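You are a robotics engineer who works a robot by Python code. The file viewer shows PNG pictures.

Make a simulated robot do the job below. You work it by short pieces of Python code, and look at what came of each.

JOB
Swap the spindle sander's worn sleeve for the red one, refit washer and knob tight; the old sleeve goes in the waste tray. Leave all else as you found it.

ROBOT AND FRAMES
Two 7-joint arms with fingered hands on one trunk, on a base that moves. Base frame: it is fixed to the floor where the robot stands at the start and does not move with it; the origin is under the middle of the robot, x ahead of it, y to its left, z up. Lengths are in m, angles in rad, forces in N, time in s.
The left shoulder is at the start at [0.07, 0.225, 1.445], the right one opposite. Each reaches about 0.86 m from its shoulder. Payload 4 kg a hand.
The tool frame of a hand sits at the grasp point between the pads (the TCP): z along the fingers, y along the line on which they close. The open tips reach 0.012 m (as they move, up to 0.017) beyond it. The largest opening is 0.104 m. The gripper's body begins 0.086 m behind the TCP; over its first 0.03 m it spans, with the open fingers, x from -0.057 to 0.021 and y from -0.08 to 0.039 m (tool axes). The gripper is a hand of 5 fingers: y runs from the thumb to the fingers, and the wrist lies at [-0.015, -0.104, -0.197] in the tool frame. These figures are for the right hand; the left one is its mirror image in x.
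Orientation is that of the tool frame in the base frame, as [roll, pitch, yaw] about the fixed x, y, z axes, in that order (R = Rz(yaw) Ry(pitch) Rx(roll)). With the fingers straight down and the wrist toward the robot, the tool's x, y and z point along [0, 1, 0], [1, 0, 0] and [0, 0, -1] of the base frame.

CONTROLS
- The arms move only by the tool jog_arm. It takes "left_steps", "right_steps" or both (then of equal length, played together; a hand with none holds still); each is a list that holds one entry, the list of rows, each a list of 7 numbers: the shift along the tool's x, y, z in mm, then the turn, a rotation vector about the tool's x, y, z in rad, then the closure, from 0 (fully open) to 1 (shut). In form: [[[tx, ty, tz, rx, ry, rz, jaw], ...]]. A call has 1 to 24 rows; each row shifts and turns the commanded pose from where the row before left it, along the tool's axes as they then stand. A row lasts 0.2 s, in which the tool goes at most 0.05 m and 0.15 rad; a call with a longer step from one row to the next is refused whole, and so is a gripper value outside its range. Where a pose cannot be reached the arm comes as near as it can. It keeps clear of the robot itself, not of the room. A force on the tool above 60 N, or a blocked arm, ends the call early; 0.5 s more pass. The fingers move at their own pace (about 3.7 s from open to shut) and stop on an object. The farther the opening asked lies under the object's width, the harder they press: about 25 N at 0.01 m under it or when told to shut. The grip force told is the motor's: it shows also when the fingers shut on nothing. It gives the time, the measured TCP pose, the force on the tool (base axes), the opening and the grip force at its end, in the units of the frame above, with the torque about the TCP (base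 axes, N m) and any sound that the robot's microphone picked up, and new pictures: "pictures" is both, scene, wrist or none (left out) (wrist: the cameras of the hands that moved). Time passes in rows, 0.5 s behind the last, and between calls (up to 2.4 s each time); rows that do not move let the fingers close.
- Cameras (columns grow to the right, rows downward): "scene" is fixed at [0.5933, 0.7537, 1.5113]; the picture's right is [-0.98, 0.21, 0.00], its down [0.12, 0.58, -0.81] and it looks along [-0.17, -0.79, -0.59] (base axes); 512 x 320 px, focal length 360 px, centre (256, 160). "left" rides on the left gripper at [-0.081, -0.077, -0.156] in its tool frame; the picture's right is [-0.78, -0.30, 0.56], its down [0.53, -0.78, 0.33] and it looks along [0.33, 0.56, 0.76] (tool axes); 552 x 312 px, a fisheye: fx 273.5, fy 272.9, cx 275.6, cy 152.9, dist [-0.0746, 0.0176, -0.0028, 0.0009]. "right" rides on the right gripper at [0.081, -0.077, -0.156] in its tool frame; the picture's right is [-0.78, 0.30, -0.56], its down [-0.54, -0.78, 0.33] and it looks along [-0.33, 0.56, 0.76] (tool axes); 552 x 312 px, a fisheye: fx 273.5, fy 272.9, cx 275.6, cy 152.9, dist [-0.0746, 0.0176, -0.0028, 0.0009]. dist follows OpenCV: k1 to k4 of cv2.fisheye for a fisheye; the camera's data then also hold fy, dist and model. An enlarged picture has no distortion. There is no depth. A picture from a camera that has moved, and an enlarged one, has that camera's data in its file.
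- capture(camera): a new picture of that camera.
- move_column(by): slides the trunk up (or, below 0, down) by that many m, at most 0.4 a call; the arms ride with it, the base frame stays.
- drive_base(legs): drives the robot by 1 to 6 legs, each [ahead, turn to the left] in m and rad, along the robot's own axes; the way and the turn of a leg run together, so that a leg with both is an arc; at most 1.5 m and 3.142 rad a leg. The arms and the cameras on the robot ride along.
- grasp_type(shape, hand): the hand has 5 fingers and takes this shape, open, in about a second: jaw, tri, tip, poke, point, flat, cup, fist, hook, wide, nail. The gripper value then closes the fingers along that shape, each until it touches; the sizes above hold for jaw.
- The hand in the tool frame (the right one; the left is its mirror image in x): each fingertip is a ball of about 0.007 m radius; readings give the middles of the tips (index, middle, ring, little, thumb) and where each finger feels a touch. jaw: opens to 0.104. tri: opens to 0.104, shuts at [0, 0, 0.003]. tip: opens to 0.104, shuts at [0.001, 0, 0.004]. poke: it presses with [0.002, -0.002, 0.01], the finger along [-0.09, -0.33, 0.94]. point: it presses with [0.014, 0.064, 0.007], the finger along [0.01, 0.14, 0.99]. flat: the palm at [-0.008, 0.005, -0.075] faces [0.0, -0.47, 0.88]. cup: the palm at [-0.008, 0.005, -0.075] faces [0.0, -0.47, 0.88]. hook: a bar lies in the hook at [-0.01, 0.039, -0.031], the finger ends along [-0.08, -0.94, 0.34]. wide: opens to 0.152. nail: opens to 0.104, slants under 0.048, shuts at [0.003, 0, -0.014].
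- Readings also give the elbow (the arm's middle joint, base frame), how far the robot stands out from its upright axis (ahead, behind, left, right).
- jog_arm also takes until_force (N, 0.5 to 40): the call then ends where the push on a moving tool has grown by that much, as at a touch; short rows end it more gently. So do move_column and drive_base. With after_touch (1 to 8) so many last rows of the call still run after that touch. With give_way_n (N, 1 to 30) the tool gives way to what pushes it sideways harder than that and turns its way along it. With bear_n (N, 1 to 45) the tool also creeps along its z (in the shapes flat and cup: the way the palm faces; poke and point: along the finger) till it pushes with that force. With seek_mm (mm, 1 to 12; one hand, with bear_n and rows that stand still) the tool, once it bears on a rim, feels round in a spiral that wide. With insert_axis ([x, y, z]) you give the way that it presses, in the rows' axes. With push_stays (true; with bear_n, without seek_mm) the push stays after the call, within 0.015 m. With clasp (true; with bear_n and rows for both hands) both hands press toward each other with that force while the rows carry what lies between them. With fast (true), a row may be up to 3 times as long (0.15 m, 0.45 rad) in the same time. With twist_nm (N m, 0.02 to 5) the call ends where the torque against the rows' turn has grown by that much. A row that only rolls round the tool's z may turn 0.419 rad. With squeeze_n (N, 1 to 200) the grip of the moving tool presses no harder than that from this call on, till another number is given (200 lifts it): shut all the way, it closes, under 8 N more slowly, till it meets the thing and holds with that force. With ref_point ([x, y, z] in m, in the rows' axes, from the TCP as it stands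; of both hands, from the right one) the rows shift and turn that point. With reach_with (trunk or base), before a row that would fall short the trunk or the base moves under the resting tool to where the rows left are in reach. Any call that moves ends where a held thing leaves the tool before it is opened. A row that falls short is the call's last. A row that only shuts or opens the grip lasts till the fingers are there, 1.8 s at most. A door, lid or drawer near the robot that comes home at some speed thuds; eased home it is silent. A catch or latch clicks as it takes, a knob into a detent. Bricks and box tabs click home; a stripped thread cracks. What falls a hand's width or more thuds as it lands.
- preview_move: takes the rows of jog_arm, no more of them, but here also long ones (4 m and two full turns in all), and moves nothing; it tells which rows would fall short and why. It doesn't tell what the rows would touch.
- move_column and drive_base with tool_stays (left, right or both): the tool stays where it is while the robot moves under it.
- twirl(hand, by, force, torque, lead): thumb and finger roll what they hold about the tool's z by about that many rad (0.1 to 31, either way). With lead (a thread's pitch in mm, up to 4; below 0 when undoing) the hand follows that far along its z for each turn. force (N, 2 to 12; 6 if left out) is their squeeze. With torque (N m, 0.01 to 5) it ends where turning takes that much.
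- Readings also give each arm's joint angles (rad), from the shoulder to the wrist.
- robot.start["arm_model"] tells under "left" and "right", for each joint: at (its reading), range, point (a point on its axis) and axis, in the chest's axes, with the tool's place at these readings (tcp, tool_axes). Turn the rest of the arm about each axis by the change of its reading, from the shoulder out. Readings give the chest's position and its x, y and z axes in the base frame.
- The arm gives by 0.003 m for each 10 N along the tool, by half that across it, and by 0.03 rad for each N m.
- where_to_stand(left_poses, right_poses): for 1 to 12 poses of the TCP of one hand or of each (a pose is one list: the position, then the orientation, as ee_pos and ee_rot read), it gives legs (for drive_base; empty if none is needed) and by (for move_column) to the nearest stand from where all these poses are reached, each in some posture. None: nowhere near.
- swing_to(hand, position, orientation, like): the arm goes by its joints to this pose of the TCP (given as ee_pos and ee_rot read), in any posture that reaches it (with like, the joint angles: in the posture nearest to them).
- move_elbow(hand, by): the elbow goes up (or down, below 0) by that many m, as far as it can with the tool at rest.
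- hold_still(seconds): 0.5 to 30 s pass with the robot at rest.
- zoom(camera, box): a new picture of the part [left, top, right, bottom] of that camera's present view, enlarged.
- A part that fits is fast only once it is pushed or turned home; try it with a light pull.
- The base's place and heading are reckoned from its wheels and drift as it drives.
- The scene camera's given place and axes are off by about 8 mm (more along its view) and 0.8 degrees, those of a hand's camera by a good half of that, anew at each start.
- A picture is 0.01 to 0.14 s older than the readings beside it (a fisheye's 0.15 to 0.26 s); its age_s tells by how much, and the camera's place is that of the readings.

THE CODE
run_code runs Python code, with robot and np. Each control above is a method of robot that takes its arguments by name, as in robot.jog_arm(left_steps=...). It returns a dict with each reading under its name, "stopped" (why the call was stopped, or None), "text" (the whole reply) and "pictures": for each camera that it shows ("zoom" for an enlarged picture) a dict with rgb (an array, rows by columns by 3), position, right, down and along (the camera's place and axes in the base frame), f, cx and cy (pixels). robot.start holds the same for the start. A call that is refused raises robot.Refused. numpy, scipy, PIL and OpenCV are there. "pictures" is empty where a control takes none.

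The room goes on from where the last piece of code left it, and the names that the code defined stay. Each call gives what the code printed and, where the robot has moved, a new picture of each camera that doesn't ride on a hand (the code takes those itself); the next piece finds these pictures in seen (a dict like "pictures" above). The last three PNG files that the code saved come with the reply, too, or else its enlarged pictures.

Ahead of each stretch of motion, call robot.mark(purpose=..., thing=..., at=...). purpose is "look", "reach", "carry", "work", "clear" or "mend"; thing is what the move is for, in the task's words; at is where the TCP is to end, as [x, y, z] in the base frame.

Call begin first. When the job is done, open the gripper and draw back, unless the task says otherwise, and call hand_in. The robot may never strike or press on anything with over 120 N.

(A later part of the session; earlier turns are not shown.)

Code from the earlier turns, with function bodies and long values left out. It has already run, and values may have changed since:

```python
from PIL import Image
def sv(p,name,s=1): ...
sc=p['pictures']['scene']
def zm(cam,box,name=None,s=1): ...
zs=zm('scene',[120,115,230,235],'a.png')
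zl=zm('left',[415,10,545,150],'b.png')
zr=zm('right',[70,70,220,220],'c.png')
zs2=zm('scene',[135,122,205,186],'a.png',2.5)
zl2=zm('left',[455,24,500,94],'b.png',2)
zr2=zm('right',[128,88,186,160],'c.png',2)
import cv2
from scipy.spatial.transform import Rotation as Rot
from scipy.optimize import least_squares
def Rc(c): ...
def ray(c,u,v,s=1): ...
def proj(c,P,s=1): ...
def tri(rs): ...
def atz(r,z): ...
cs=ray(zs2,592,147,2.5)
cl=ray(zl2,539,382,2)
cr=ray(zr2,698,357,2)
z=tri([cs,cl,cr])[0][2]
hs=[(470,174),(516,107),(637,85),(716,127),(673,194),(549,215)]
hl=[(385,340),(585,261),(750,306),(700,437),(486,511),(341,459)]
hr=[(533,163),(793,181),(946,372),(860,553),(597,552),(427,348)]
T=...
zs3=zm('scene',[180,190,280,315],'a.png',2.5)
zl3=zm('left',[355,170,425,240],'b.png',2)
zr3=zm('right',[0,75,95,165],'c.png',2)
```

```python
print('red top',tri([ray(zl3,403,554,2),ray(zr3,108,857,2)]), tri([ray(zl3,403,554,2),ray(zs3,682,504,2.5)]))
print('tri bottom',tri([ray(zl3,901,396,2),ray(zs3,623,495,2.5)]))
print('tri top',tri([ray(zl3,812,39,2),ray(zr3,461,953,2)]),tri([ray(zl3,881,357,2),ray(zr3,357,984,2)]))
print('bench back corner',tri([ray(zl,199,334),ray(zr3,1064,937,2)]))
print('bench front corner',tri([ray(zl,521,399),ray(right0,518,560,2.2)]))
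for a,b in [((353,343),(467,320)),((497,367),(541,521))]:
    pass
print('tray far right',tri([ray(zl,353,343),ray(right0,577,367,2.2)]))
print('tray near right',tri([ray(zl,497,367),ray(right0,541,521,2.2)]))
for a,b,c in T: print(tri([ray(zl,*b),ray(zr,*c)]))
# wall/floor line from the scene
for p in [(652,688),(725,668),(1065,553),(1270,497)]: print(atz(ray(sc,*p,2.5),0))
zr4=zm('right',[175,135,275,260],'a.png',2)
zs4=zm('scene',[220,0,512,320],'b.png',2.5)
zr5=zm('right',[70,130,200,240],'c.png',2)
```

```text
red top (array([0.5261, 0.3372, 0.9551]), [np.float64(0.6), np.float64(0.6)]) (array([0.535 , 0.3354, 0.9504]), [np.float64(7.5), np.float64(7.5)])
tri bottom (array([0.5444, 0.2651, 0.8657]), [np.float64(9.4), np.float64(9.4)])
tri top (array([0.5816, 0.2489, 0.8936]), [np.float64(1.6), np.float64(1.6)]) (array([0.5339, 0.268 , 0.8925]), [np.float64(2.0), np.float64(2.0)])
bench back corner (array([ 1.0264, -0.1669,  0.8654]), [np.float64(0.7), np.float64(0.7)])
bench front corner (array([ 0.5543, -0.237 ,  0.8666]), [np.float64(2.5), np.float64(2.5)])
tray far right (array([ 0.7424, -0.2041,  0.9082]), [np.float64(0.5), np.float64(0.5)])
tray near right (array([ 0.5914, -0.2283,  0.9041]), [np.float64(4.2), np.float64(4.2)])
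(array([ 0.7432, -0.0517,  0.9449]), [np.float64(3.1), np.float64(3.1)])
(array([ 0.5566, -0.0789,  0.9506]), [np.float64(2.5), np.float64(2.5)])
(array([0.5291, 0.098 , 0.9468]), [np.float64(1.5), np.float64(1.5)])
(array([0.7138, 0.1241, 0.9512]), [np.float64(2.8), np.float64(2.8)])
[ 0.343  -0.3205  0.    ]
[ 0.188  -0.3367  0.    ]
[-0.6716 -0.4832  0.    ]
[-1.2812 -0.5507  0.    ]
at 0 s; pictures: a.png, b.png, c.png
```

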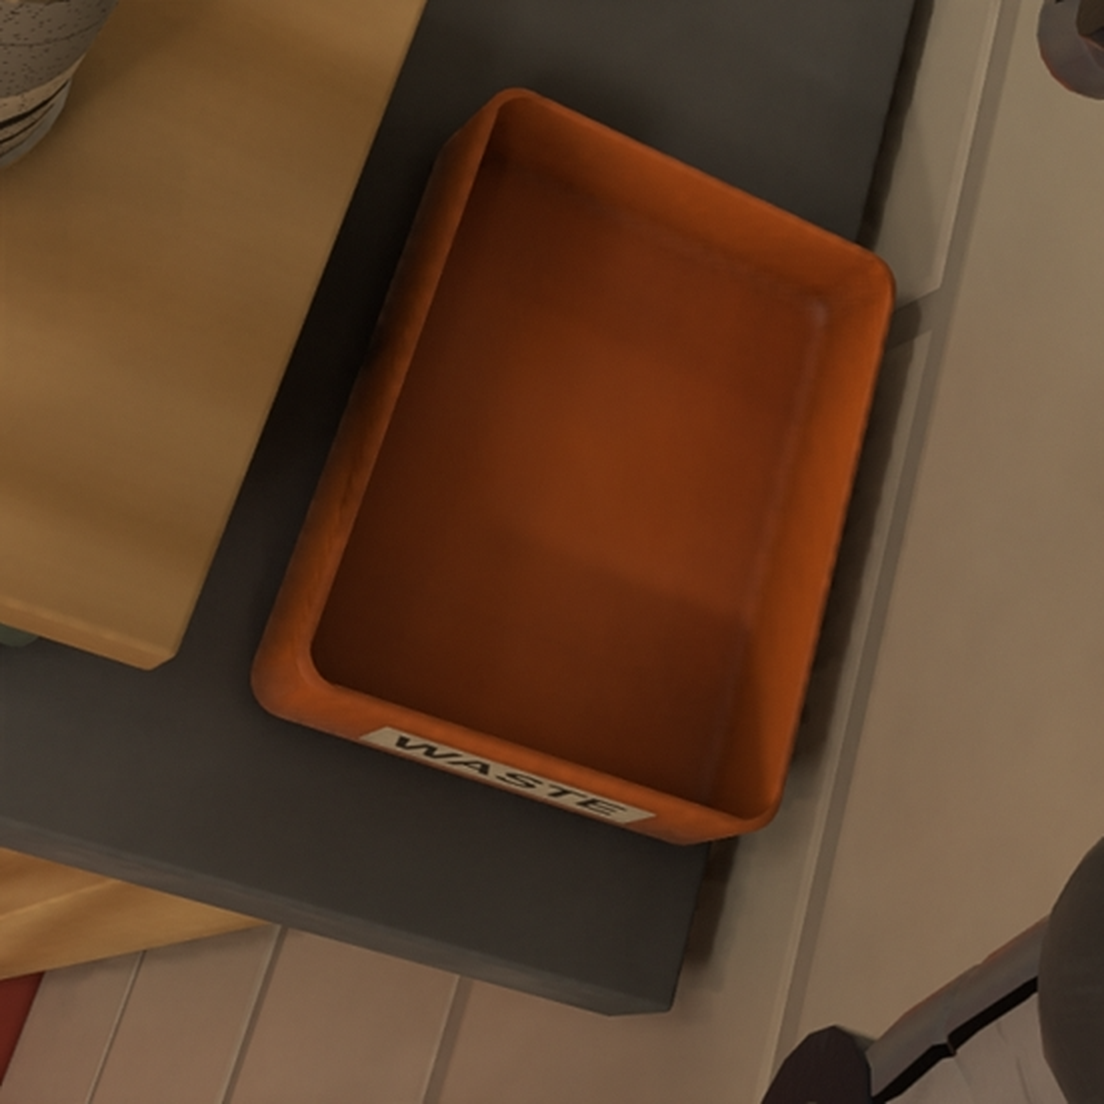

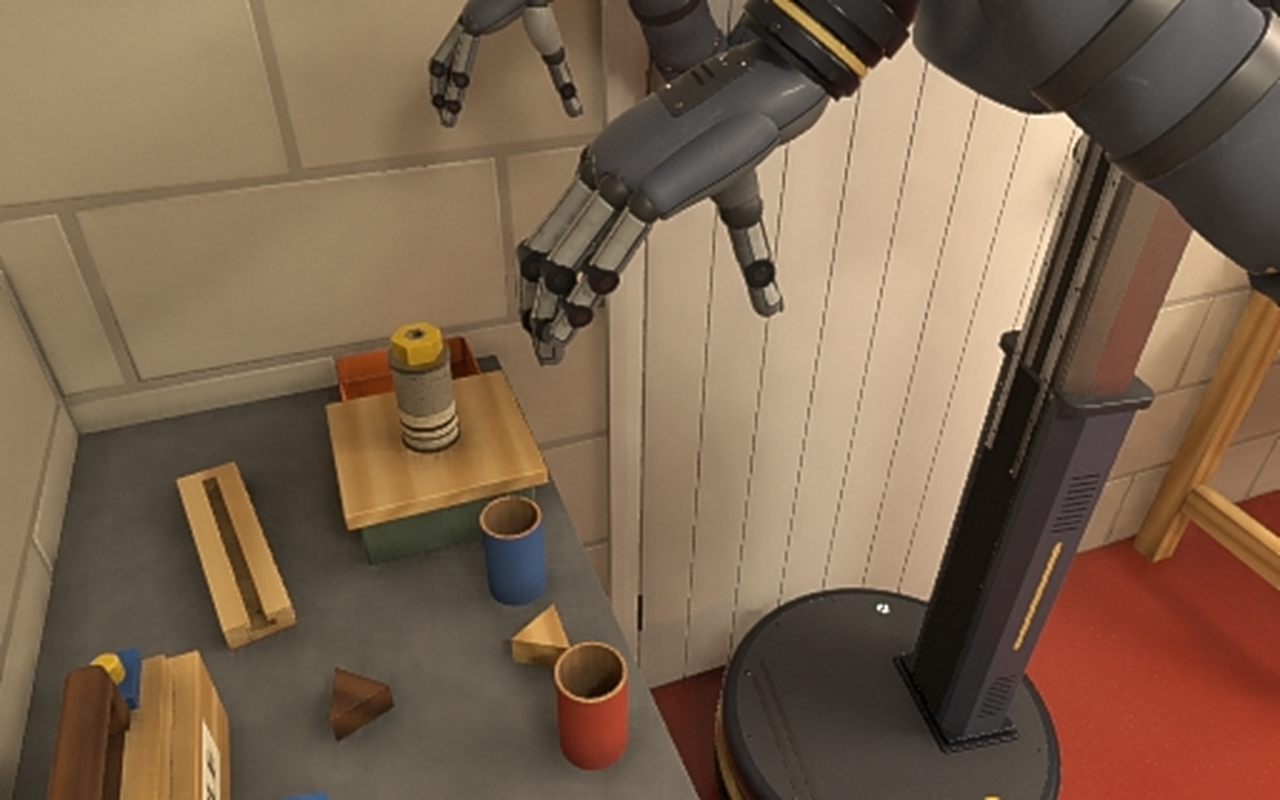

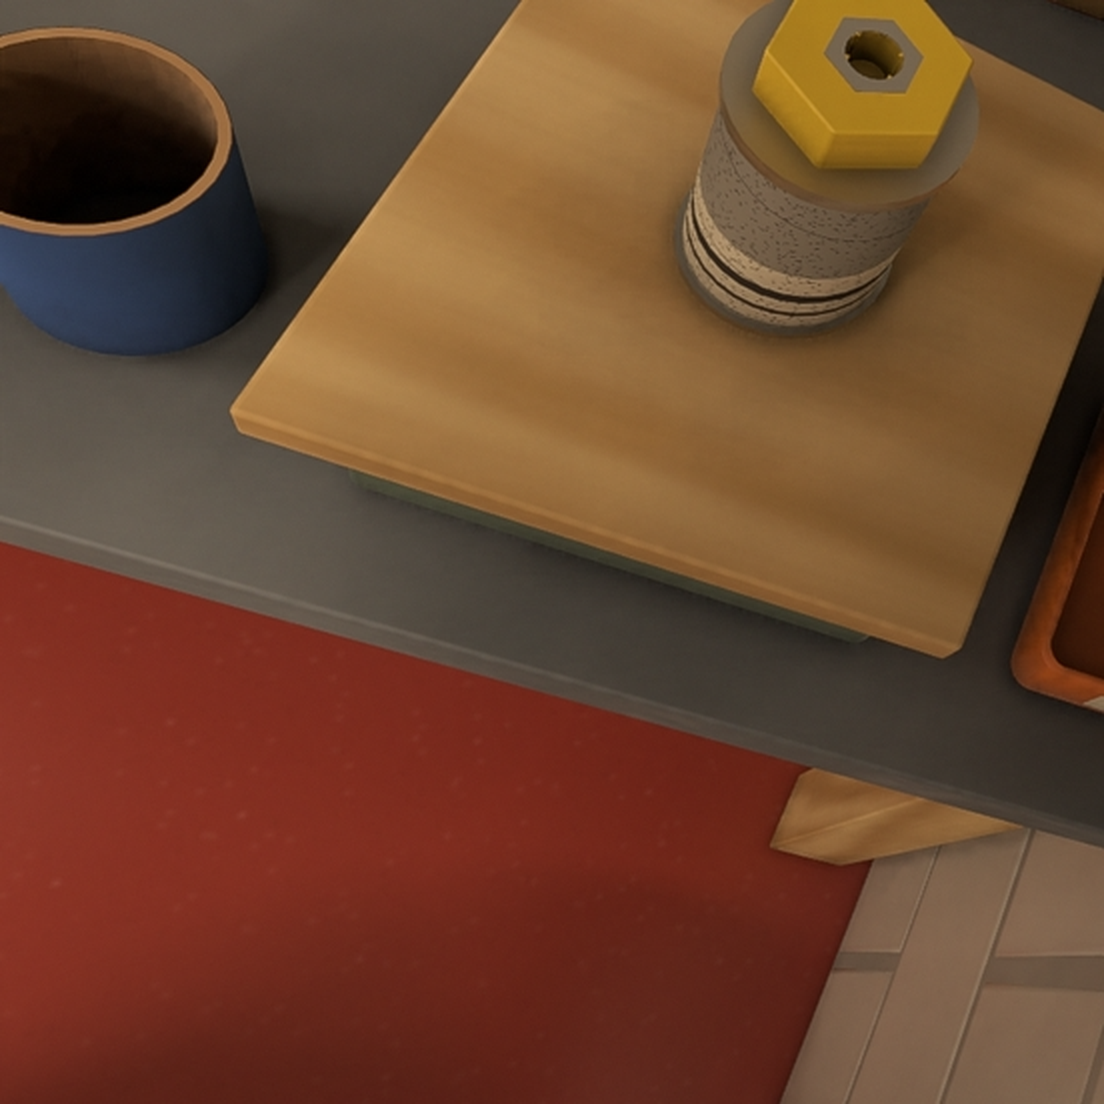

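```python
OBS=[]  # (camname, camdict, scale, pointid, u, v, sigma_px(in scaled px))
def ob(n,c,s,pid,uv,sg=2.0): OBS.append((n,c,s,pid,uv[0],uv[1],sg))
# hex corner index k: angle 8.5+60k
for k,p in zip([0,5,4,3,2,1],hs): ob('scene',zs2,2.5,('kt',k),p)
for k,p in zip([0,5,4,3,2,1],hl): ob('left',zl2,2,('kt',k),p,3)
for k,p in zip([1,0,5,4,3,2],hr): ob('right',zr2,2,('kt',k),p,3)
for k,p in [(0,(482,258)),(1,(562,303)),(2,(685,281)),(3,(727,213))]: ob('scene',zs2,2.5,('kb',k),p)
for k,p in [(1,(316,549)),(2,(456,602)),(3,(663,531))]: ob('left',zl2,2,('kb',k),p,3)
for k,p in [(2,(391,441)),(3,(555,641)),(4,(810,640))]: ob('right',zr2,2,('kb',k),p,3)
ob('scene',zs2,2.5,('T',0),(145,500)); ob('scene',zs2,2.5,('T',1),(1026,326)); ob('scene',zs3,2.5,('T',3),(54,105)); ob('scene',zs,1,('T',2),(373,197),1.5)
ob('left',zl2,2,('T',0),(328,359),4); ob('left',zl,1,('T',2),(262,536),2); ob('left',zl,1,('T',3),(160,468),2); ob('left',zl,1,('T',1),(402,438),2)
ob('right',zr,1,('T',0),(523,227),1.5); ob('right',zr,1,('T',3),(279,102),1.5); ob('right',zr5,2,('T',2),(230,409),3); ob('right',zr5,2,('T',1),(962,647),4)
ob('left',zl3,2,('R',0),(403,554)); ob('right',zr3,2,('R',0),(108,857),3); ob('scene',zs3,2.5,('R',0),(682,503))
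ob('left',zl3,2,('W',0),(812,39)); ob('right',zr3,2,('W',0),(461,953)); ob('scene',zs3,2.5,('W',0),(477,421))
ob('left',zl3,2,('W',1),(881,357)); ob('right',zr3,2,('W',1),(357,984)); ob('scene',zs3,2.5,('W',1),(626,443))
ob('left',zl,1,('B',0),(199,334),2); ob('right',zr3,2,('B',0),(1064,937),4); ob('scene',sc,2.5,('B',0),(79,434),4)
OFF={n:np.zeros(6) for n in ['scene','left','right']}
def cc(n,c,off=None):
    o=OFF[n] if off is None else off
    R=Rc(c); R2=R@Rot.from_rotvec(o[3:]).as_matrix(); d=dict(c); d['position']=np.array(c['position'])+R@o[:3]; d['right'],d['down'],d['along']=R2.T; return d
def BA():
    ids=sorted({o[3] for o in OBS if o[3][0] not in('kt','kb','fix')}); gs=sorted({i[0] for i in ids})
    x0=[0]*18+[0.636,0.022,1.068,0.018,0.0228,np.radians(8.5)]
    P0={i:tri([ray(o[1],o[4],o[5],o[2]) for o in OBS if o[3]==i])[0] for i in ids}
    for i in ids: x0+=list(P0[i][:2])
    for g in gs: x0.append(np.mean([P0[i][2] for i in ids if i[0]==g]))
    def pt(x,i):
        if i[0]=='fix': return np.array(i[1])
        if i[0] in('kt','kb'):
            a=x[23]+i[1]*np.pi/3; return np.array([x[18]+x[22]*np.cos(a),x[19]+x[22]*np.sin(a),x[20]-(x[21] if i[0]=='kb' else 0)])
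        j=ids.index(i); return np.array([x[24+2*j],x[25+2*j],x[24+2*len(ids)+gs.index(i[0])]])
    sg=np.array([.006,.006,.012,.01,.01,.01]+[.003,.003,.005,.005,.005,.005]*2)
    def f(x):
        of={'scene':x[:6],'left':x[6:12],'right':x[12:18]}; r=list(x[:18]/sg); ch={}
        for n,c,s,i,u,v,q in OBS:
            if id(c) not in ch: ch[id(c)]=cc(n,c,of[n])
            r+=list((proj(ch[id(c)],pt(x,i),s)[0]-[u,v])/q)
        return np.array(r)
    S=least_squares(f,np.array(x0,float),loss='soft_l1',f_scale=2,x_scale=0.01); x=S.x
    OFF['scene'],OFF['left'],OFF['right']=x[:6],x[6:12],x[12:18]
    C=np.linalg.inv(S.jac.T@S.jac)
    print(OFF,'\nknob',x[18:24],'sd',np.sqrt(np.diag(C))[18:21],'rms',np.sqrt(np.mean(S.fun[18:]**2)),'max',np.abs(S.fun[18:]).max())
    PP={i:pt(x,i) for i in ids}
    for i in ids: print(i,PP[i])
    return x[18:24],PP
KN,PP=BA()
from PIL import ImageDraw
def circ(cx,cy,z,r,n=72):
    t=np.linspace(0,2*np.pi,n); return np.stack([cx+r*np.cos(t),cy+r*np.sin(t),z+0*t],1)
def overlay(n,c,curves,name,s=2):
    im=Image.fromarray(np.asarray(c['rgb']).astype('uint8')); im=im.resize((int(im.width*s),int(im.height*s)),Image.LANCZOS); d=ImageDraw.Draw(im)
    cols=['cyan','lime','magenta','red','white','blue']
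    for j,P in enumerate(curves):
        for u,v in proj(cc(n,c),P,s): d.ellipse([u-1.2,v-1.2,u+1.2,v+1.2],fill=cols[j%6])
    im.save(name)
zw=KN[2]-KN[3]
cv=[circ(*KN[:2],zw,0.028),circ(*KN[:2],zw-0.006,0.028),circ(*KN[:2],zw-0.096,0.026),circ(*KN[:2],KN[2]-0.012,0.005,30),circ(*KN[:2],KN[2],0.006,30)]
overlay('right',zr2,cv,'a.png'); overlay('scene',zs2,cv,'b.png',2.5)
R0=PP[('R',0)]
overlay('left',zl3,[circ(*R0,0.026),circ(*R0,0.0235),circ(*R0[:2],R0[2]-0.09,0.026)],'c.png')
```

```text
{'scene': array([ 0.0045, -0.0038, -0.0047, -0.0074,  0.0129, -0.0072]), 'left': array([-0.0004, -0.0002,  0.0024, -0.001 ,  0.0035, -0.0005]), 'right': array([0.0001, 0.0001, 0.002 , 0.0029, 0.0032, 0.0011])} 
knob [0.6373 0.0219 1.0655 0.0191 0.0229 0.1469] sd [0.0038 0.003  0.0052] rms 0.5162407119348874 max 1.473392331497962
('B', 0) [ 1.0424 -0.1755  0.8544]
('R', 0) [0.528  0.3374 0.9497]
('T', 0) [ 0.7444 -0.0526  0.9448]
('T', 1) [ 0.5571 -0.0815  0.9448]
('T', 2) [0.5305 0.0974 0.9448]
('T', 3) [0.7167 0.1238 0.9448]
('W', 0) [0.5838 0.2484 0.8912]
('W', 1) [0.5361 0.2675 0.8912]
at 0 s; pictures: a.png, b.png, c.png
```

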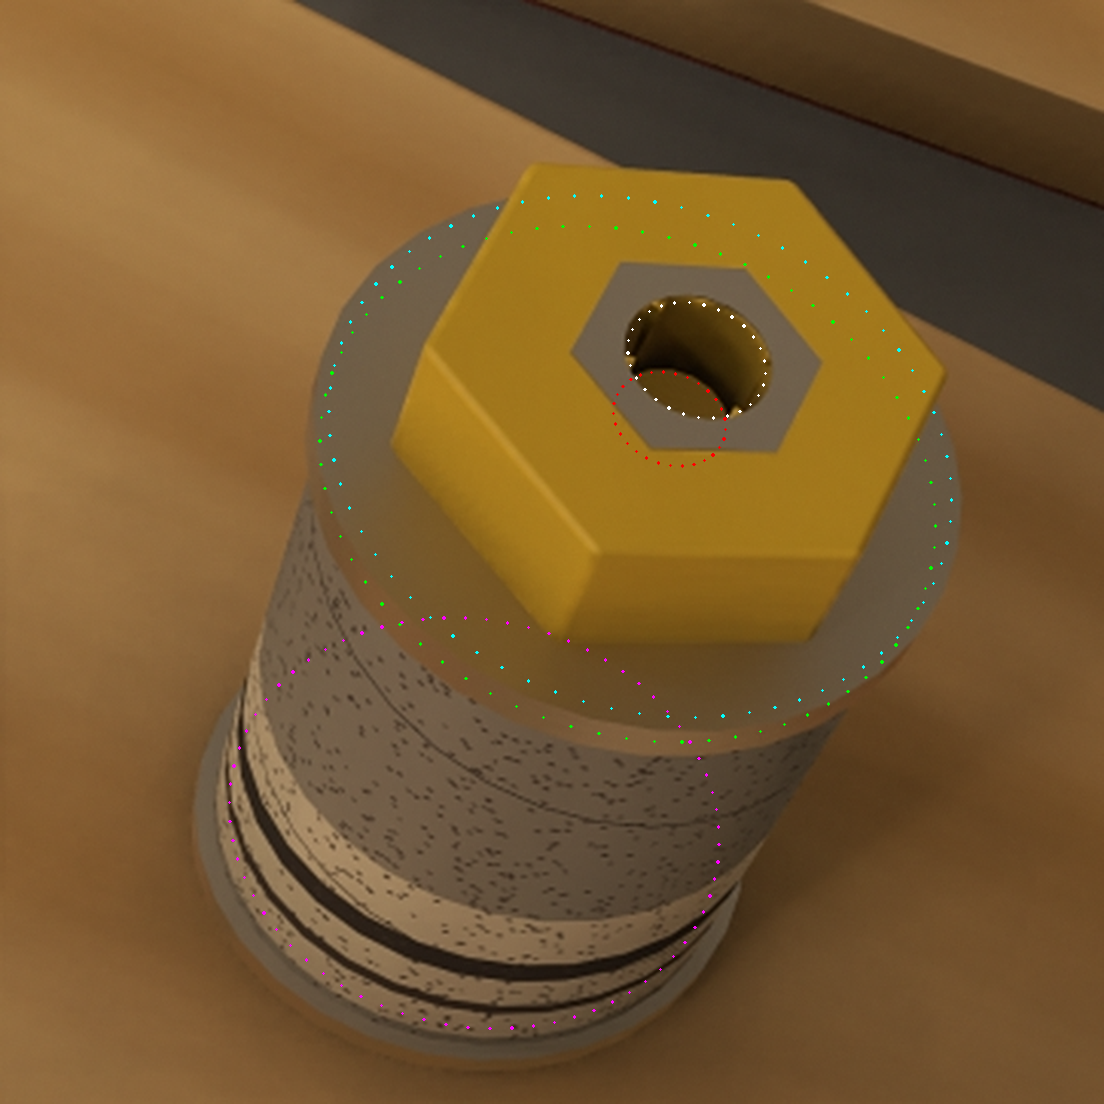

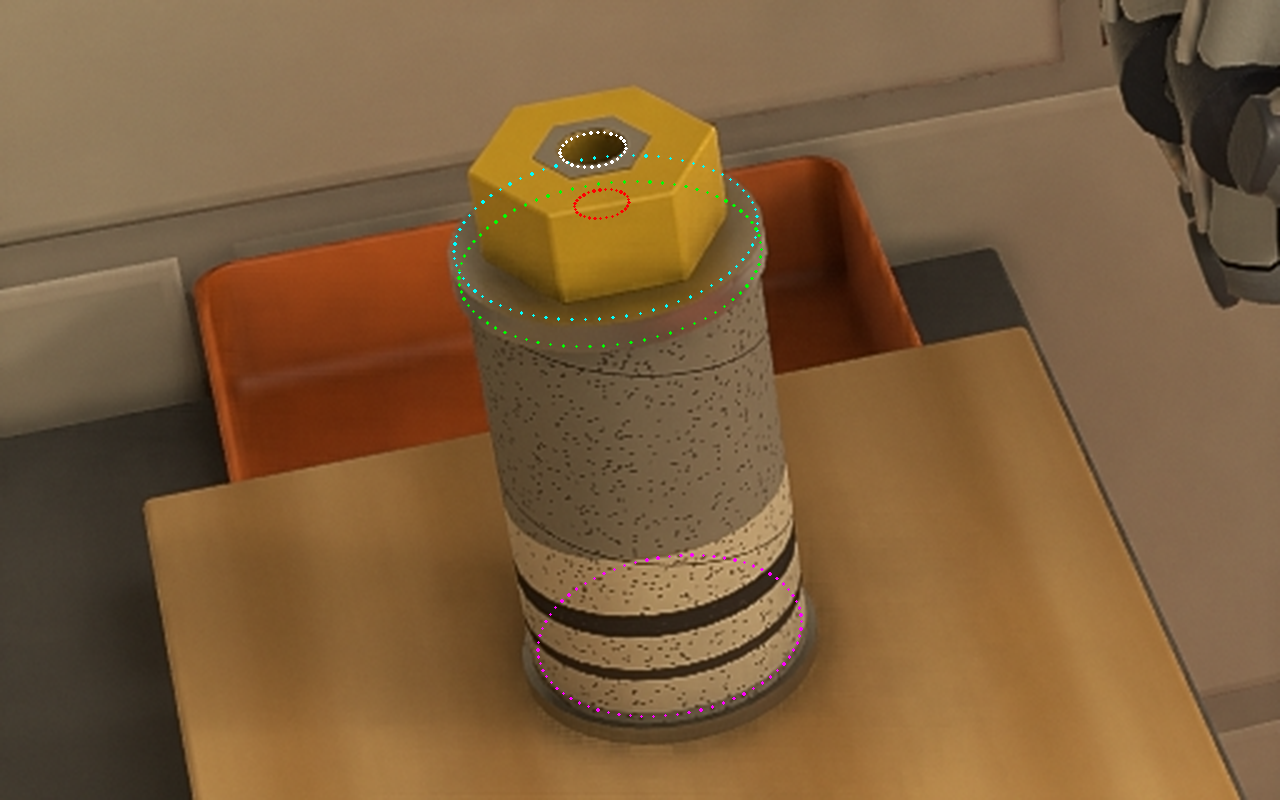

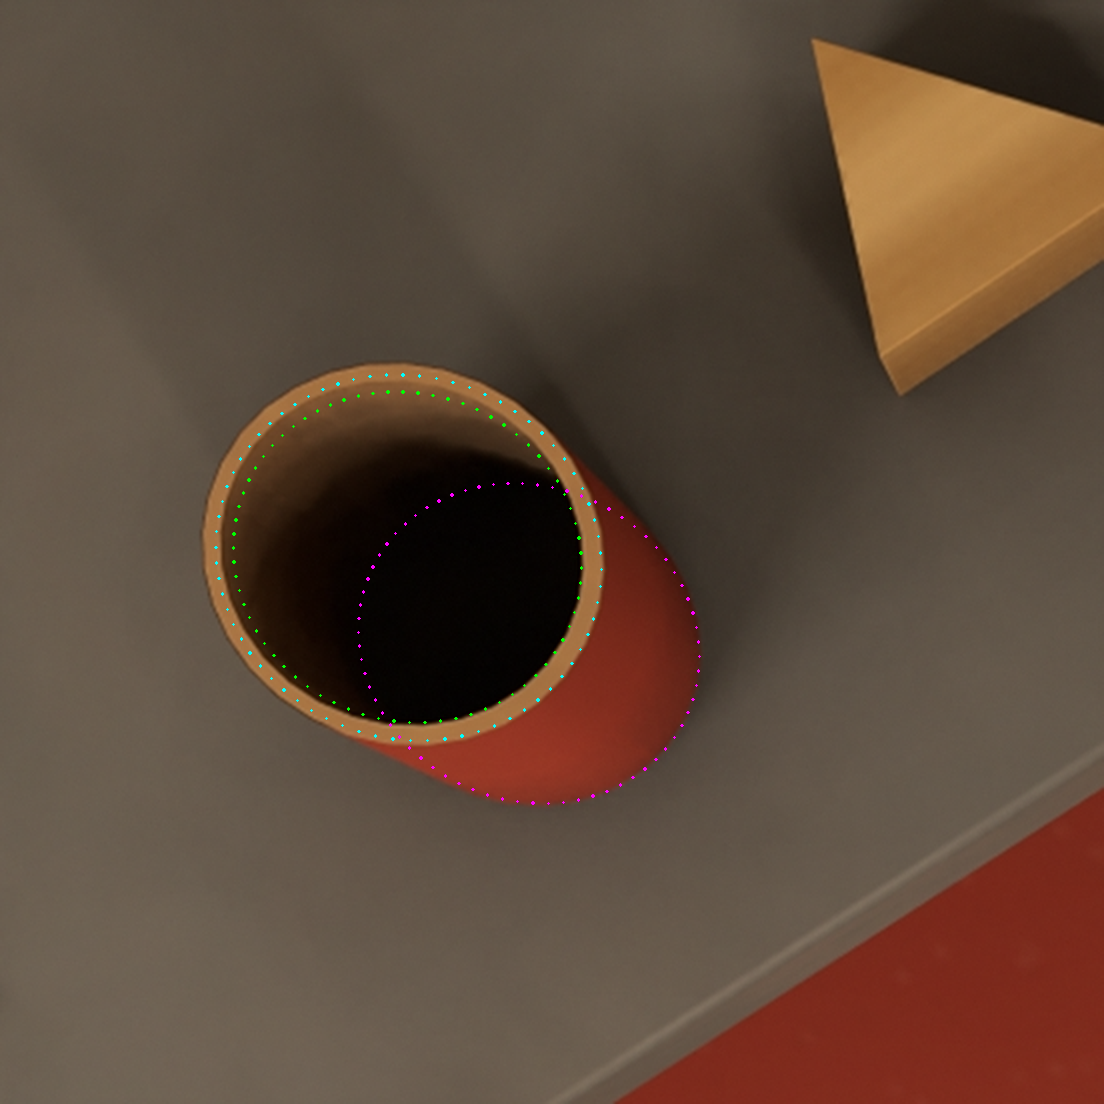

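```python
ST=dict(robot.start)
def upd(r,show=True):
    global ST
    ST.update({k:v for k,v in r.items() if k!='pictures'})
    if show: print(r['text'])
    return r
def pose(h): return np.array(ST[h+'_ee_pos'],float),Rot.from_euler('xyz',ST[h+'_ee_rot']).as_matrix()
def Rdown(adeg):
    a=np.radians(adeg); y=np.array([np.cos(a),np.sin(a),0]); z=np.array([0,0,-1.]); return np.stack([np.cross(y,z),y,z],1)
def clo(w): return float(np.clip(1-w/0.104,0,1))
from scipy.interpolate import BSpline
def path(h,pts,R1=None,n=None,c=0,v=0.035,w=0.11,start=None,ease=True):
    p0,R0=start if start else pose(h)
    if R1 is None: R1=R0
    C=np.array([p0]+[np.array(p,float) for p in pts]); k=min(2,len(C)-1)
    kn=np.r_[[0]*k,np.linspace(0,1,len(C)-k+1),[1]*k]; Q=BSpline(kn,C,k)(np.linspace(0,1,400))
    L=np.r_[0,np.cumsum(np.linalg.norm(np.diff(Q,axis=0),axis=1))]+np.linspace(0,1e-9,400)
    rv=Rot.from_matrix(R0.T@R1).as_rotvec()
    if n is None: n=int(min(24,max(3,np.ceil(1.35*max(L[-1]/v,np.linalg.norm(rv)/w)))))
    t=(np.arange(n)+.5)/n; sp=np.minimum(1,np.minimum(t,1-t)/0.25) if ease else np.ones(n); s=np.cumsum(sp)/sp.sum()
    rows=[];pp,RR=p0,R0
    for i,si in enumerate(s):
        p=np.array([np.interp(si*L[-1],L,Q[:,j]) for j in range(3)]); R=R0@Rot.from_rotvec(rv*si).as_matrix()
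        ci=c[min(i,len(c)-1)] if isinstance(c,(list,tuple)) else c
        rows.append([float(x) for x in list(1000*RR.T@(p-pp))+list(Rot.from_matrix(RR.T@R).as_rotvec())+[ci]]); pp,RR=p,R
    return rows
def brief(h):
    print('t',ST['t'],'stopped',ST['stopped'],'| pos',ST[h+'_ee_pos'],'rot',ST[h+'_ee_rot'],'F',ST[h+'_wrist_force'],'T',ST[h+'_ft_torque'],'w',ST[h+'_gripper_width'],'ff',ST[h+'_finger_force'],'elbow',ST[h+'_elbow'])
def jog(h,rows,show=True,**k):
    r=upd(robot.jog_arm(**{h+'_steps':[rows]},**k),show)
    if not show: brief(h)
    return r
AM=robot.start['arm_model']
def fk(h,q):
    m=AM[h]; R=np.eye(3); t=np.zeros(3); pts=[]
    for i in range(7):
        p=np.array(m['point'][i]); pts.append(R@p+t)
        Ri=Rot.from_rotvec(np.array(m['axis'][i])*(q[i]-m['at'][i])).as_matrix()
        t=R@(p-Ri@p)+t; R=R@Ri
    C=np.array(ST['chest axes']).T; o=np.array(ST['chest position'])
    return C@(R@np.array(m['tcp'])+t)+o, C@R@np.array(m['tool_axes']).T, np.array(pts)@C.T+o
def ikpath(h,targets,q=None):
    q=np.array(ST[h+'_joint angles'] if q is None else q,float); rg=np.array(AM[h]['range'])
    for P,R in targets:
        p0,R0,_=fk(h,q); rv=Rot.from_matrix(R0.T@R).as_rotvec()
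        for s in np.linspace(0,1,7)[1:]:
            pt=p0+(np.array(P)-p0)*s; Rt=R0@Rot.from_rotvec(rv*s).as_matrix(); q0=np.clip(q,rg[:,0]+1e-4,rg[:,1]-1e-4)
            def f(x):
                p,Rr,_=fk(h,x); return np.r_[(p-pt)*100,Rot.from_matrix(Rt.T@Rr).as_rotvec()*30,(x-q0)*0.3]
            S=least_squares(f,q0,bounds=(rg[:,0],rg[:,1])); q=S.x
        p,_,pts=fk(h,q); print(np.array(P),'q',q.round(2),'elbow',pts[3].round(3),'wrist',pts[5].round(3),'err',round(np.linalg.norm(S.fun[:6]),3))
    return q
X,Y=KN[:2]
for a in [-21.5,-51.5,-81.5]:
    ikpath('left',[([X,Y,1.10],Rdown(a)),([X,Y,1.06],Rdown(a)),([X,Y,1.15],Rdown(a))])
    print(robot.preview_move(left_steps=[path('left',[[0.6,0.12,1.2],[X,Y,1.10]],Rdown(a),c=0.4)])['text'])
print('right')
for a in [-20,0,20]:
    ikpath('right',[([X,Y,1.10],Rdown(a)),([X,Y,1.02],Rdown(a)),([X,Y,1.14],Rdown(a)),([0.66,-0.16,1.1],Rdown(a)),([0.66,-0.16,0.935],Rdown(a))])
```

```text
[0.6373 0.0219 1.1   ] q [ 0.81  0.19 -0.81  1.38  0.46 -1.24  0.39] elbow [0.317 0.273 1.23 ] wrist [0.546 0.074 1.297] err 0.002
[0.6373 0.0219 1.06  ] q [ 0.77  0.18 -0.83  1.31  0.43 -1.14  0.38] elbow [0.307 0.27  1.219] wrist [0.546 0.074 1.257] err 0.0
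[0.6373 0.0219 1.15  ] q [ 0.88  0.2  -0.79  1.44  0.5  -1.35  0.4 ] elbow [0.33  0.274 1.247] wrist [0.546 0.074 1.347] err 0.0
every row is in reach
left fingertips at the last pose, as now bent (base frame): [[0.69, -0.005, 1.097], [0.697, 0.01, 1.096], [0.704, 0.026, 1.1], [0.707, 0.041, 1.119], [0.583, 0.043, 1.098]]
[0.6373 0.0219 1.1   ] q [ 0.87  0.21 -0.76  1.23  0.88 -1.17 -0.3 ] elbow [0.327 0.28  1.245] wrist [0.584 0.113 1.297] err 0.003
[0.6373 0.0219 1.06  ] q [ 0.83  0.2  -0.77  1.15  0.87 -1.09 -0.35] elbow [0.319 0.274 1.234] wrist [0.584 0.113 1.257] err 0.0
[0.6373 0.0219 1.15  ] q [ 0.93  0.22 -0.74  1.29  0.9  -1.27 -0.24] elbow [0.339 0.284 1.262] wrist [0.584 0.113 1.347] err 0.0
every row is in reach
left fingertips at the last pose, as now bent (base frame): [[0.67, -0.027, 1.097], [0.684, -0.018, 1.096], [0.697, -0.008, 1.1], [0.707, 0.004, 1.119], [0.602, 0.068, 1.098]]
[0.6373 0.0219 1.1   ] q [ 0.99  0.13 -0.72  0.9   1.19 -1.33 -1.  ] elbow [0.353 0.252 1.276] wrist [0.637 0.128 1.297] err 0.007
[0.6373 0.0219 1.06  ] q [ 0.96  0.1  -0.72  0.8   1.18 -1.26 -1.09] elbow [0.348 0.243 1.267] wrist [0.637 0.128 1.257] err 0.0
[0.6373 0.0219 1.15  ] q [ 1.04  0.14 -0.7   0.98  1.2  -1.41 -0.92] elbow [0.361 0.259 1.291] wrist [0.637 0.128 1.347] err 0.0
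every row is in reach
left fingertips at the last pose, as now bent (base frame): [[0.641, -0.037, 1.097], [0.658, -0.035, 1.096], [0.675, -0.033, 1.1], [0.689, -0.028, 1.119], [0.629, 0.08, 1.098]]
right
[0.6373 0.0219 1.1   ] q [ 0.72 -0.25 -0.57  1.16 -0.32 -1.52  0.93] elbow [ 0.293 -0.136  1.218] wrist [0.534 0.043 1.297] err 0.002
[0.6373 0.0219 1.02  ] q [ 0.67 -0.24 -0.6   0.98 -0.35 -1.31  1.03] elbow [ 0.281 -0.136  1.207] wrist [0.534 0.043 1.217] err 0.0
[0.6373 0.0219 1.14  ] q [ 0.77 -0.26 -0.55  1.22 -0.3  -1.61  0.89] elbow [ 0.302 -0.133  1.229] wrist [0.534 0.043 1.337] err 0.0
[ 0.66 -0.16  1.1 ] q [ 0.65  0.08 -0.38  1.4  -0.11 -1.47  0.67] elbow [ 0.284 -0.244  1.193] wrist [ 0.557 -0.138  1.297] err 0.0
[ 0.66  -0.16   0.935] q [ 0.57  0.04 -0.42  0.97 -0.2  -1.01  0.82] elbow [ 0.264 -0.231  1.177] wrist [ 0.557 -0.138  1.132] err 0.001
[0.6373 0.0219 1.1   ] q [ 0.69 -0.16 -0.56  1.27 -0.11 -1.4   0.59] elbow [ 0.29  -0.163  1.206] wrist [0.533 0.007 1.297] err 0.001
[0.6373 0.0219 1.02  ] q [ 0.63 -0.16 -0.59  1.1  -0.15 -1.18  0.65] elbow [ 0.275 -0.164  1.193] wrist [0.533 0.007 1.217] err 0.0
[0.6373 0.0219 1.14  ] q [ 0.74 -0.17 -0.54  1.33 -0.1  -1.49  0.57] elbow [ 0.3   -0.16   1.217] wrist [0.533 0.007 1.337] err 0.0
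[ 0.66 -0.16  1.1 ] q [ 0.63  0.15 -0.35  1.43  0.14 -1.37  0.33] elbow [ 0.279 -0.269  1.192] wrist [ 0.556 -0.175  1.297] err 0.0
[ 0.66  -0.16   0.935] q [ 0.55  0.1  -0.39  1.01  0.07 -0.88  0.35] elbow [ 0.257 -0.252  1.174] wrist [ 0.556 -0.175  1.132] err 0.001
[0.6373 0.0219 1.1   ] q [ 0.7  -0.09 -0.53  1.29  0.14 -1.31  0.22] elbow [ 0.293 -0.186  1.204] wrist [ 0.544 -0.028  1.297] err 0.001
[0.6373 0.0219 1.02  ] q [ 0.63 -0.09 -0.56  1.13  0.12 -1.09  0.22] elbow [ 0.277 -0.185  1.191] wrist [ 0.544 -0.028  1.217] err 0.0
[0.6373 0.0219 1.14  ] q [ 0.74 -0.1  -0.52  1.35  0.16 -1.41  0.22] elbow [ 0.305 -0.184  1.216] wrist [ 0.544 -0.028  1.337] err 0.0
[ 0.66 -0.16  1.1 ] q [ 0.66  0.21 -0.32  1.38  0.42 -1.31 -0.05] elbow [ 0.283 -0.288  1.199] wrist [ 0.567 -0.21   1.297] err 0.001
[ 0.66  -0.16   0.935] q [ 0.58  0.14 -0.36  0.95  0.43 -0.84 -0.2 ] elbow [ 0.265 -0.265  1.181] wrist [ 0.567 -0.21   1.132] err 0.001
at 0 s; pictures: scene
```

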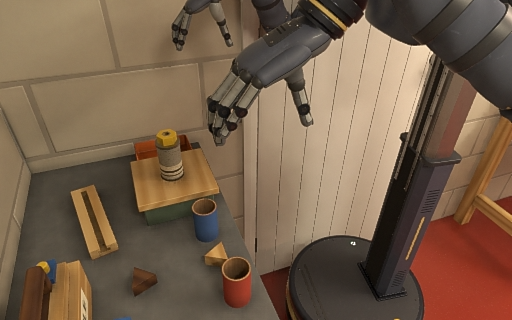

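```python
robot.mark(purpose='reach',thing='knob',at=[X,Y,1.064])
upd(robot.grasp_type(shape='tip',hand='left'),False)
A=-21.5
r=jog('left',path('left',[[X-0.005,Y+0.015,1.2],[X,Y,1.092]],Rdown(A),c=clo(0.064)))
def boxat(cam,P,half):
    c=robot.capture(camera=cam)['pictures'][cam]; u,v=proj(cc(cam,c),P)[0]; H,W=c['rgb'].shape[:2]
    hx,hy=(half*1.6,half) if cam=='scene' else (half,half)
    return c,[int(max(0,u-hx)),int(max(0,v-hy)),int(min(W,u+hx)),int(min(H,v+hy))]
def look(cam,P,half,name):
    c,b=boxat(cam,np.array(P),half); return zm(cam,b,name,2.5 if cam=='scene' else 2)
s5=look('scene',[X,Y,1.075],30,'a.png'); l5=look('left',[X,Y,1.07],70,'b.png'); r5=look('right',[X,Y,1.07],45,'c.png')
```

```text
t: 4.7
left_ee_pos: [0.637, 0.0219, 1.0929]
left_ee_rot: [-3.136, 0.0, 1.197]
left_wrist_force: [-0.1, -0.4, 0.0]
left_ft_torque: [-0.02, 0.01, 0.01]
left_gripper_width: 0.0648
left_finger_force: 0.0
left_shape: tip
left_fingertips: [[0.0, 0.0391, 0.0041], [0.0083, -0.0036, -0.0472], [0.025, -0.0072, -0.0541], [0.0356, -0.0072, -0.0616], [0.0002, -0.0398, 0.003]]
left_joint angles: [0.82, 0.199, -0.848, 1.36, 0.464, -1.215, 0.414]
left_elbow: [0.3178, 0.2757, 1.2326]
right_ee_pos: [0.5228, -0.095, 1.227]
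right_ee_rot: [-3.139, -0.001, 1.57]
right_wrist_force: [-0.1, -0.1, 0.0]
right_ft_torque: [-0.01, -0.01, -0.03]
right_gripper_width: 0.1037
right_finger_force: 0.0
right_shape: jaw
right_fingertips: [[0.0058, 0.0572, 0.0033], [-0.0106, 0.0582, 0.0044], [-0.028, 0.0587, -0.0005], [-0.0432, 0.0565, -0.0194], [0.0, -0.0583, 0.0027]]
right_joint angles: [0.592, 0.045, -0.419, 2.042, 0.019, -1.976, 0.429]
right_elbow: [0.2676, -0.2297, 1.1779]
left joints allow a turn about the tool's z of: [1.396, -1.047]
trunk travel left (down, up): [-0.94, 0.0]
robot x, y, heading: [0.0012, -0.0026, -0.001]
stands out: [0.69, 0.27, 0.354, 0.308]
chest position: [0.0003, -0.0013, 1.4446]
chest axes: [[1.0, 0.0, -0.0002], [0.0, 1.0, 0.0001], [0.0002, -0.0001, 1.0]]
at 5 s; pictures: scene, a.png, b.png, c.png
```

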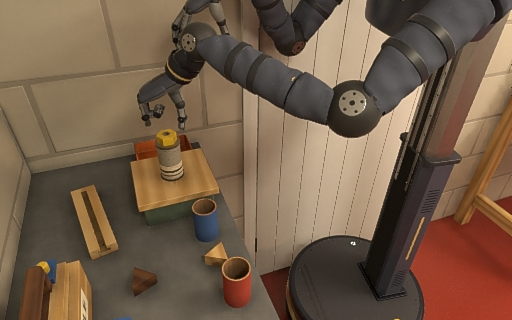

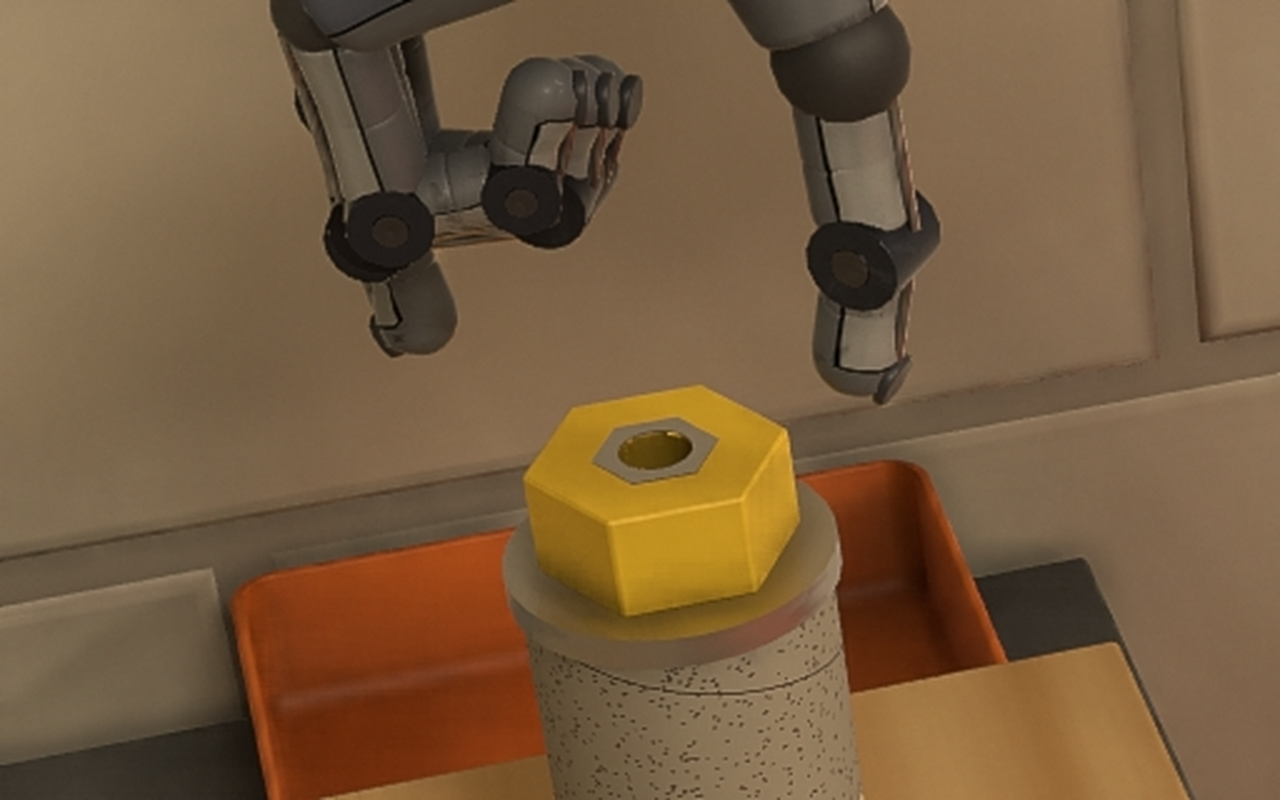

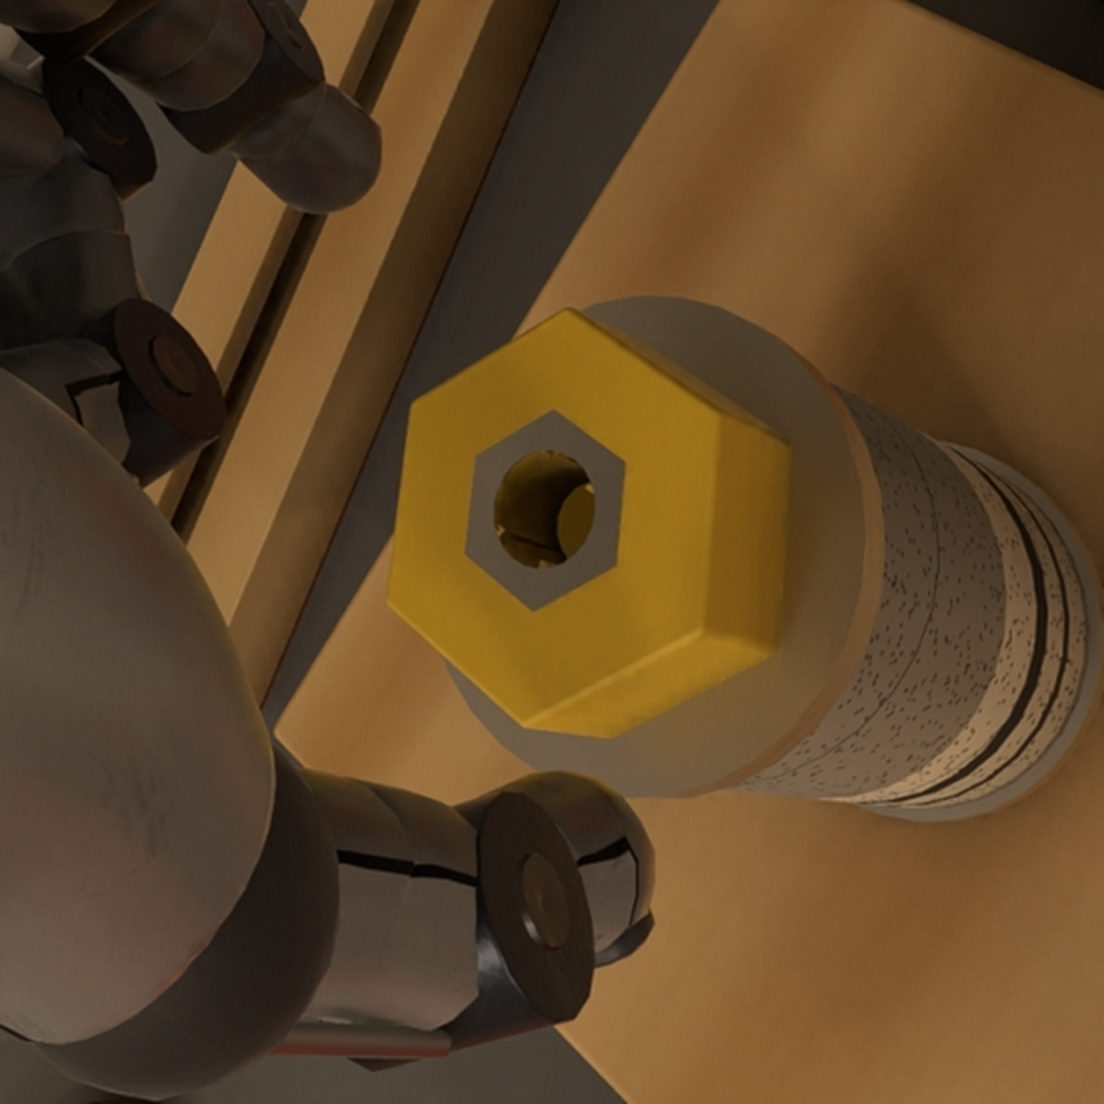

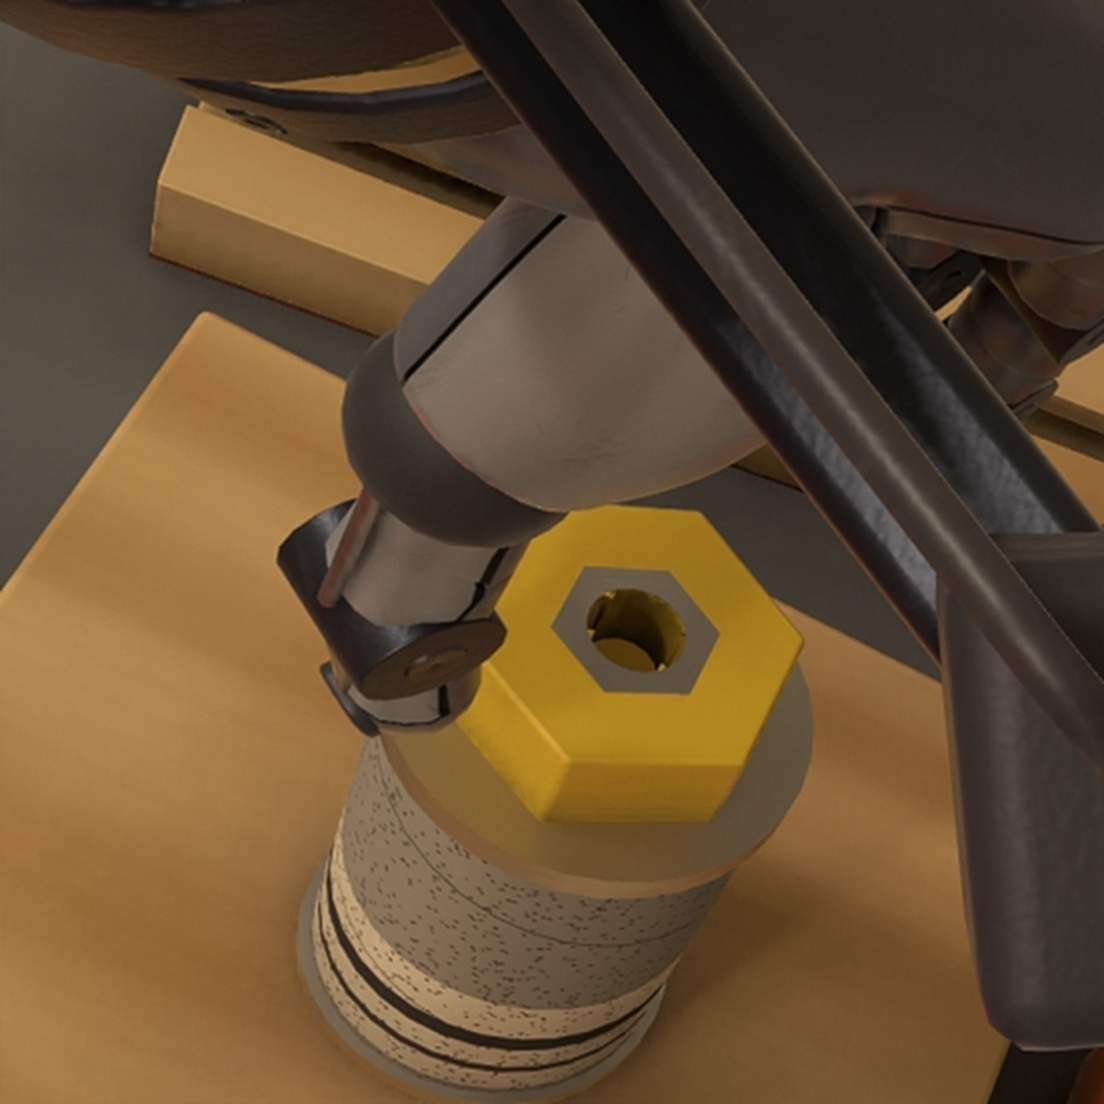

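```python
for k,p in zip([5,0,1,2,3,4],[(569,307),(411,404),(387,602),(524,727),(703,630),(720,413)]): ob('left',l5,2,('kt',k),p,5)
for k,p in zip([4,3,2],[(791,445),(776,651),(613,739)]): ob('left',l5,2,('kb',k),p,5)
def tips(h):
    p,R=pose(h); return np.array(ST[h+'_fingertips'])@R.T+p
tp=tips('left')
def sph(n,c,P,r):
    o=cc(n,c)['position']; d=P-o; d/=np.linalg.norm(d); a=np.cross(d,[0,0,1.]); a/=np.linalg.norm(a); b=np.cross(d,a); t=np.linspace(0,2*np.pi,40)
    return np.vstack([P+r*(np.outer(np.cos(t),a)+np.outer(np.sin(t),b)),P])
ob('scene',s5,2.5,('fix',tuple(tp[0])),(416,313),4); ob('scene',s5,2.5,('fix',tuple(tp[4])),(860,349),4)
ob('left',l5,2,('fix',tuple(tp[0])),(322,154),6)
KN,PP=BA()
for n,c,s,f in [('scene',s5,2.5,'a.png'),('left',l5,2,'b.png'),('right',r5,2,'c.png')]:
    print(proj(cc(n,c),tp[[0,4]],s))
    overlay(n,c,[sph(n,c,tp[0],0.007),sph(n,c,tp[4],0.0075),circ(*KN[:3],0.0063,30),circ(*KN[:2],KN[2]-0.0195,0.029)],f,s)
```

```text
{'scene': array([ 0.0046, -0.0039, -0.0027, -0.008 ,  0.0131, -0.008 ]), 'left': array([ 0.001 , -0.0004,  0.0026, -0.0025,  0.0019,  0.0002]), 'right': array([-0.0007,  0.0004,  0.0032,  0.0031,  0.0015,  0.001 ])} 
knob [0.6366 0.0224 1.0649 0.0191 0.0228 0.1478] sd [0.0005 0.0006 0.0006] rms 0.49426889587970174 max 1.5476480552269247
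('B', 0) [ 1.0404 -0.1736  0.8541]
('R', 0) [0.5274 0.3373 0.9497]
('T', 0) [ 0.7434 -0.0515  0.9446]
('T', 1) [ 0.5566 -0.0805  0.9446]
('T', 2) [0.5301 0.0978 0.9446]
('T', 3) [0.7157 0.1242 0.9446]
('W', 0) [0.5831 0.2486 0.8913]
('W', 1) [0.5355 0.2677 0.8913]
[[418.3487 312.8963]
 [858.3074 349.525 ]]
[[321.9616 153.747 ]
 [557.7644 868.79  ]]
[[910.7691 438.9856]
 [405.5033 669.4532]]
at 5 s; pictures: a.png, b.png, c.png
```

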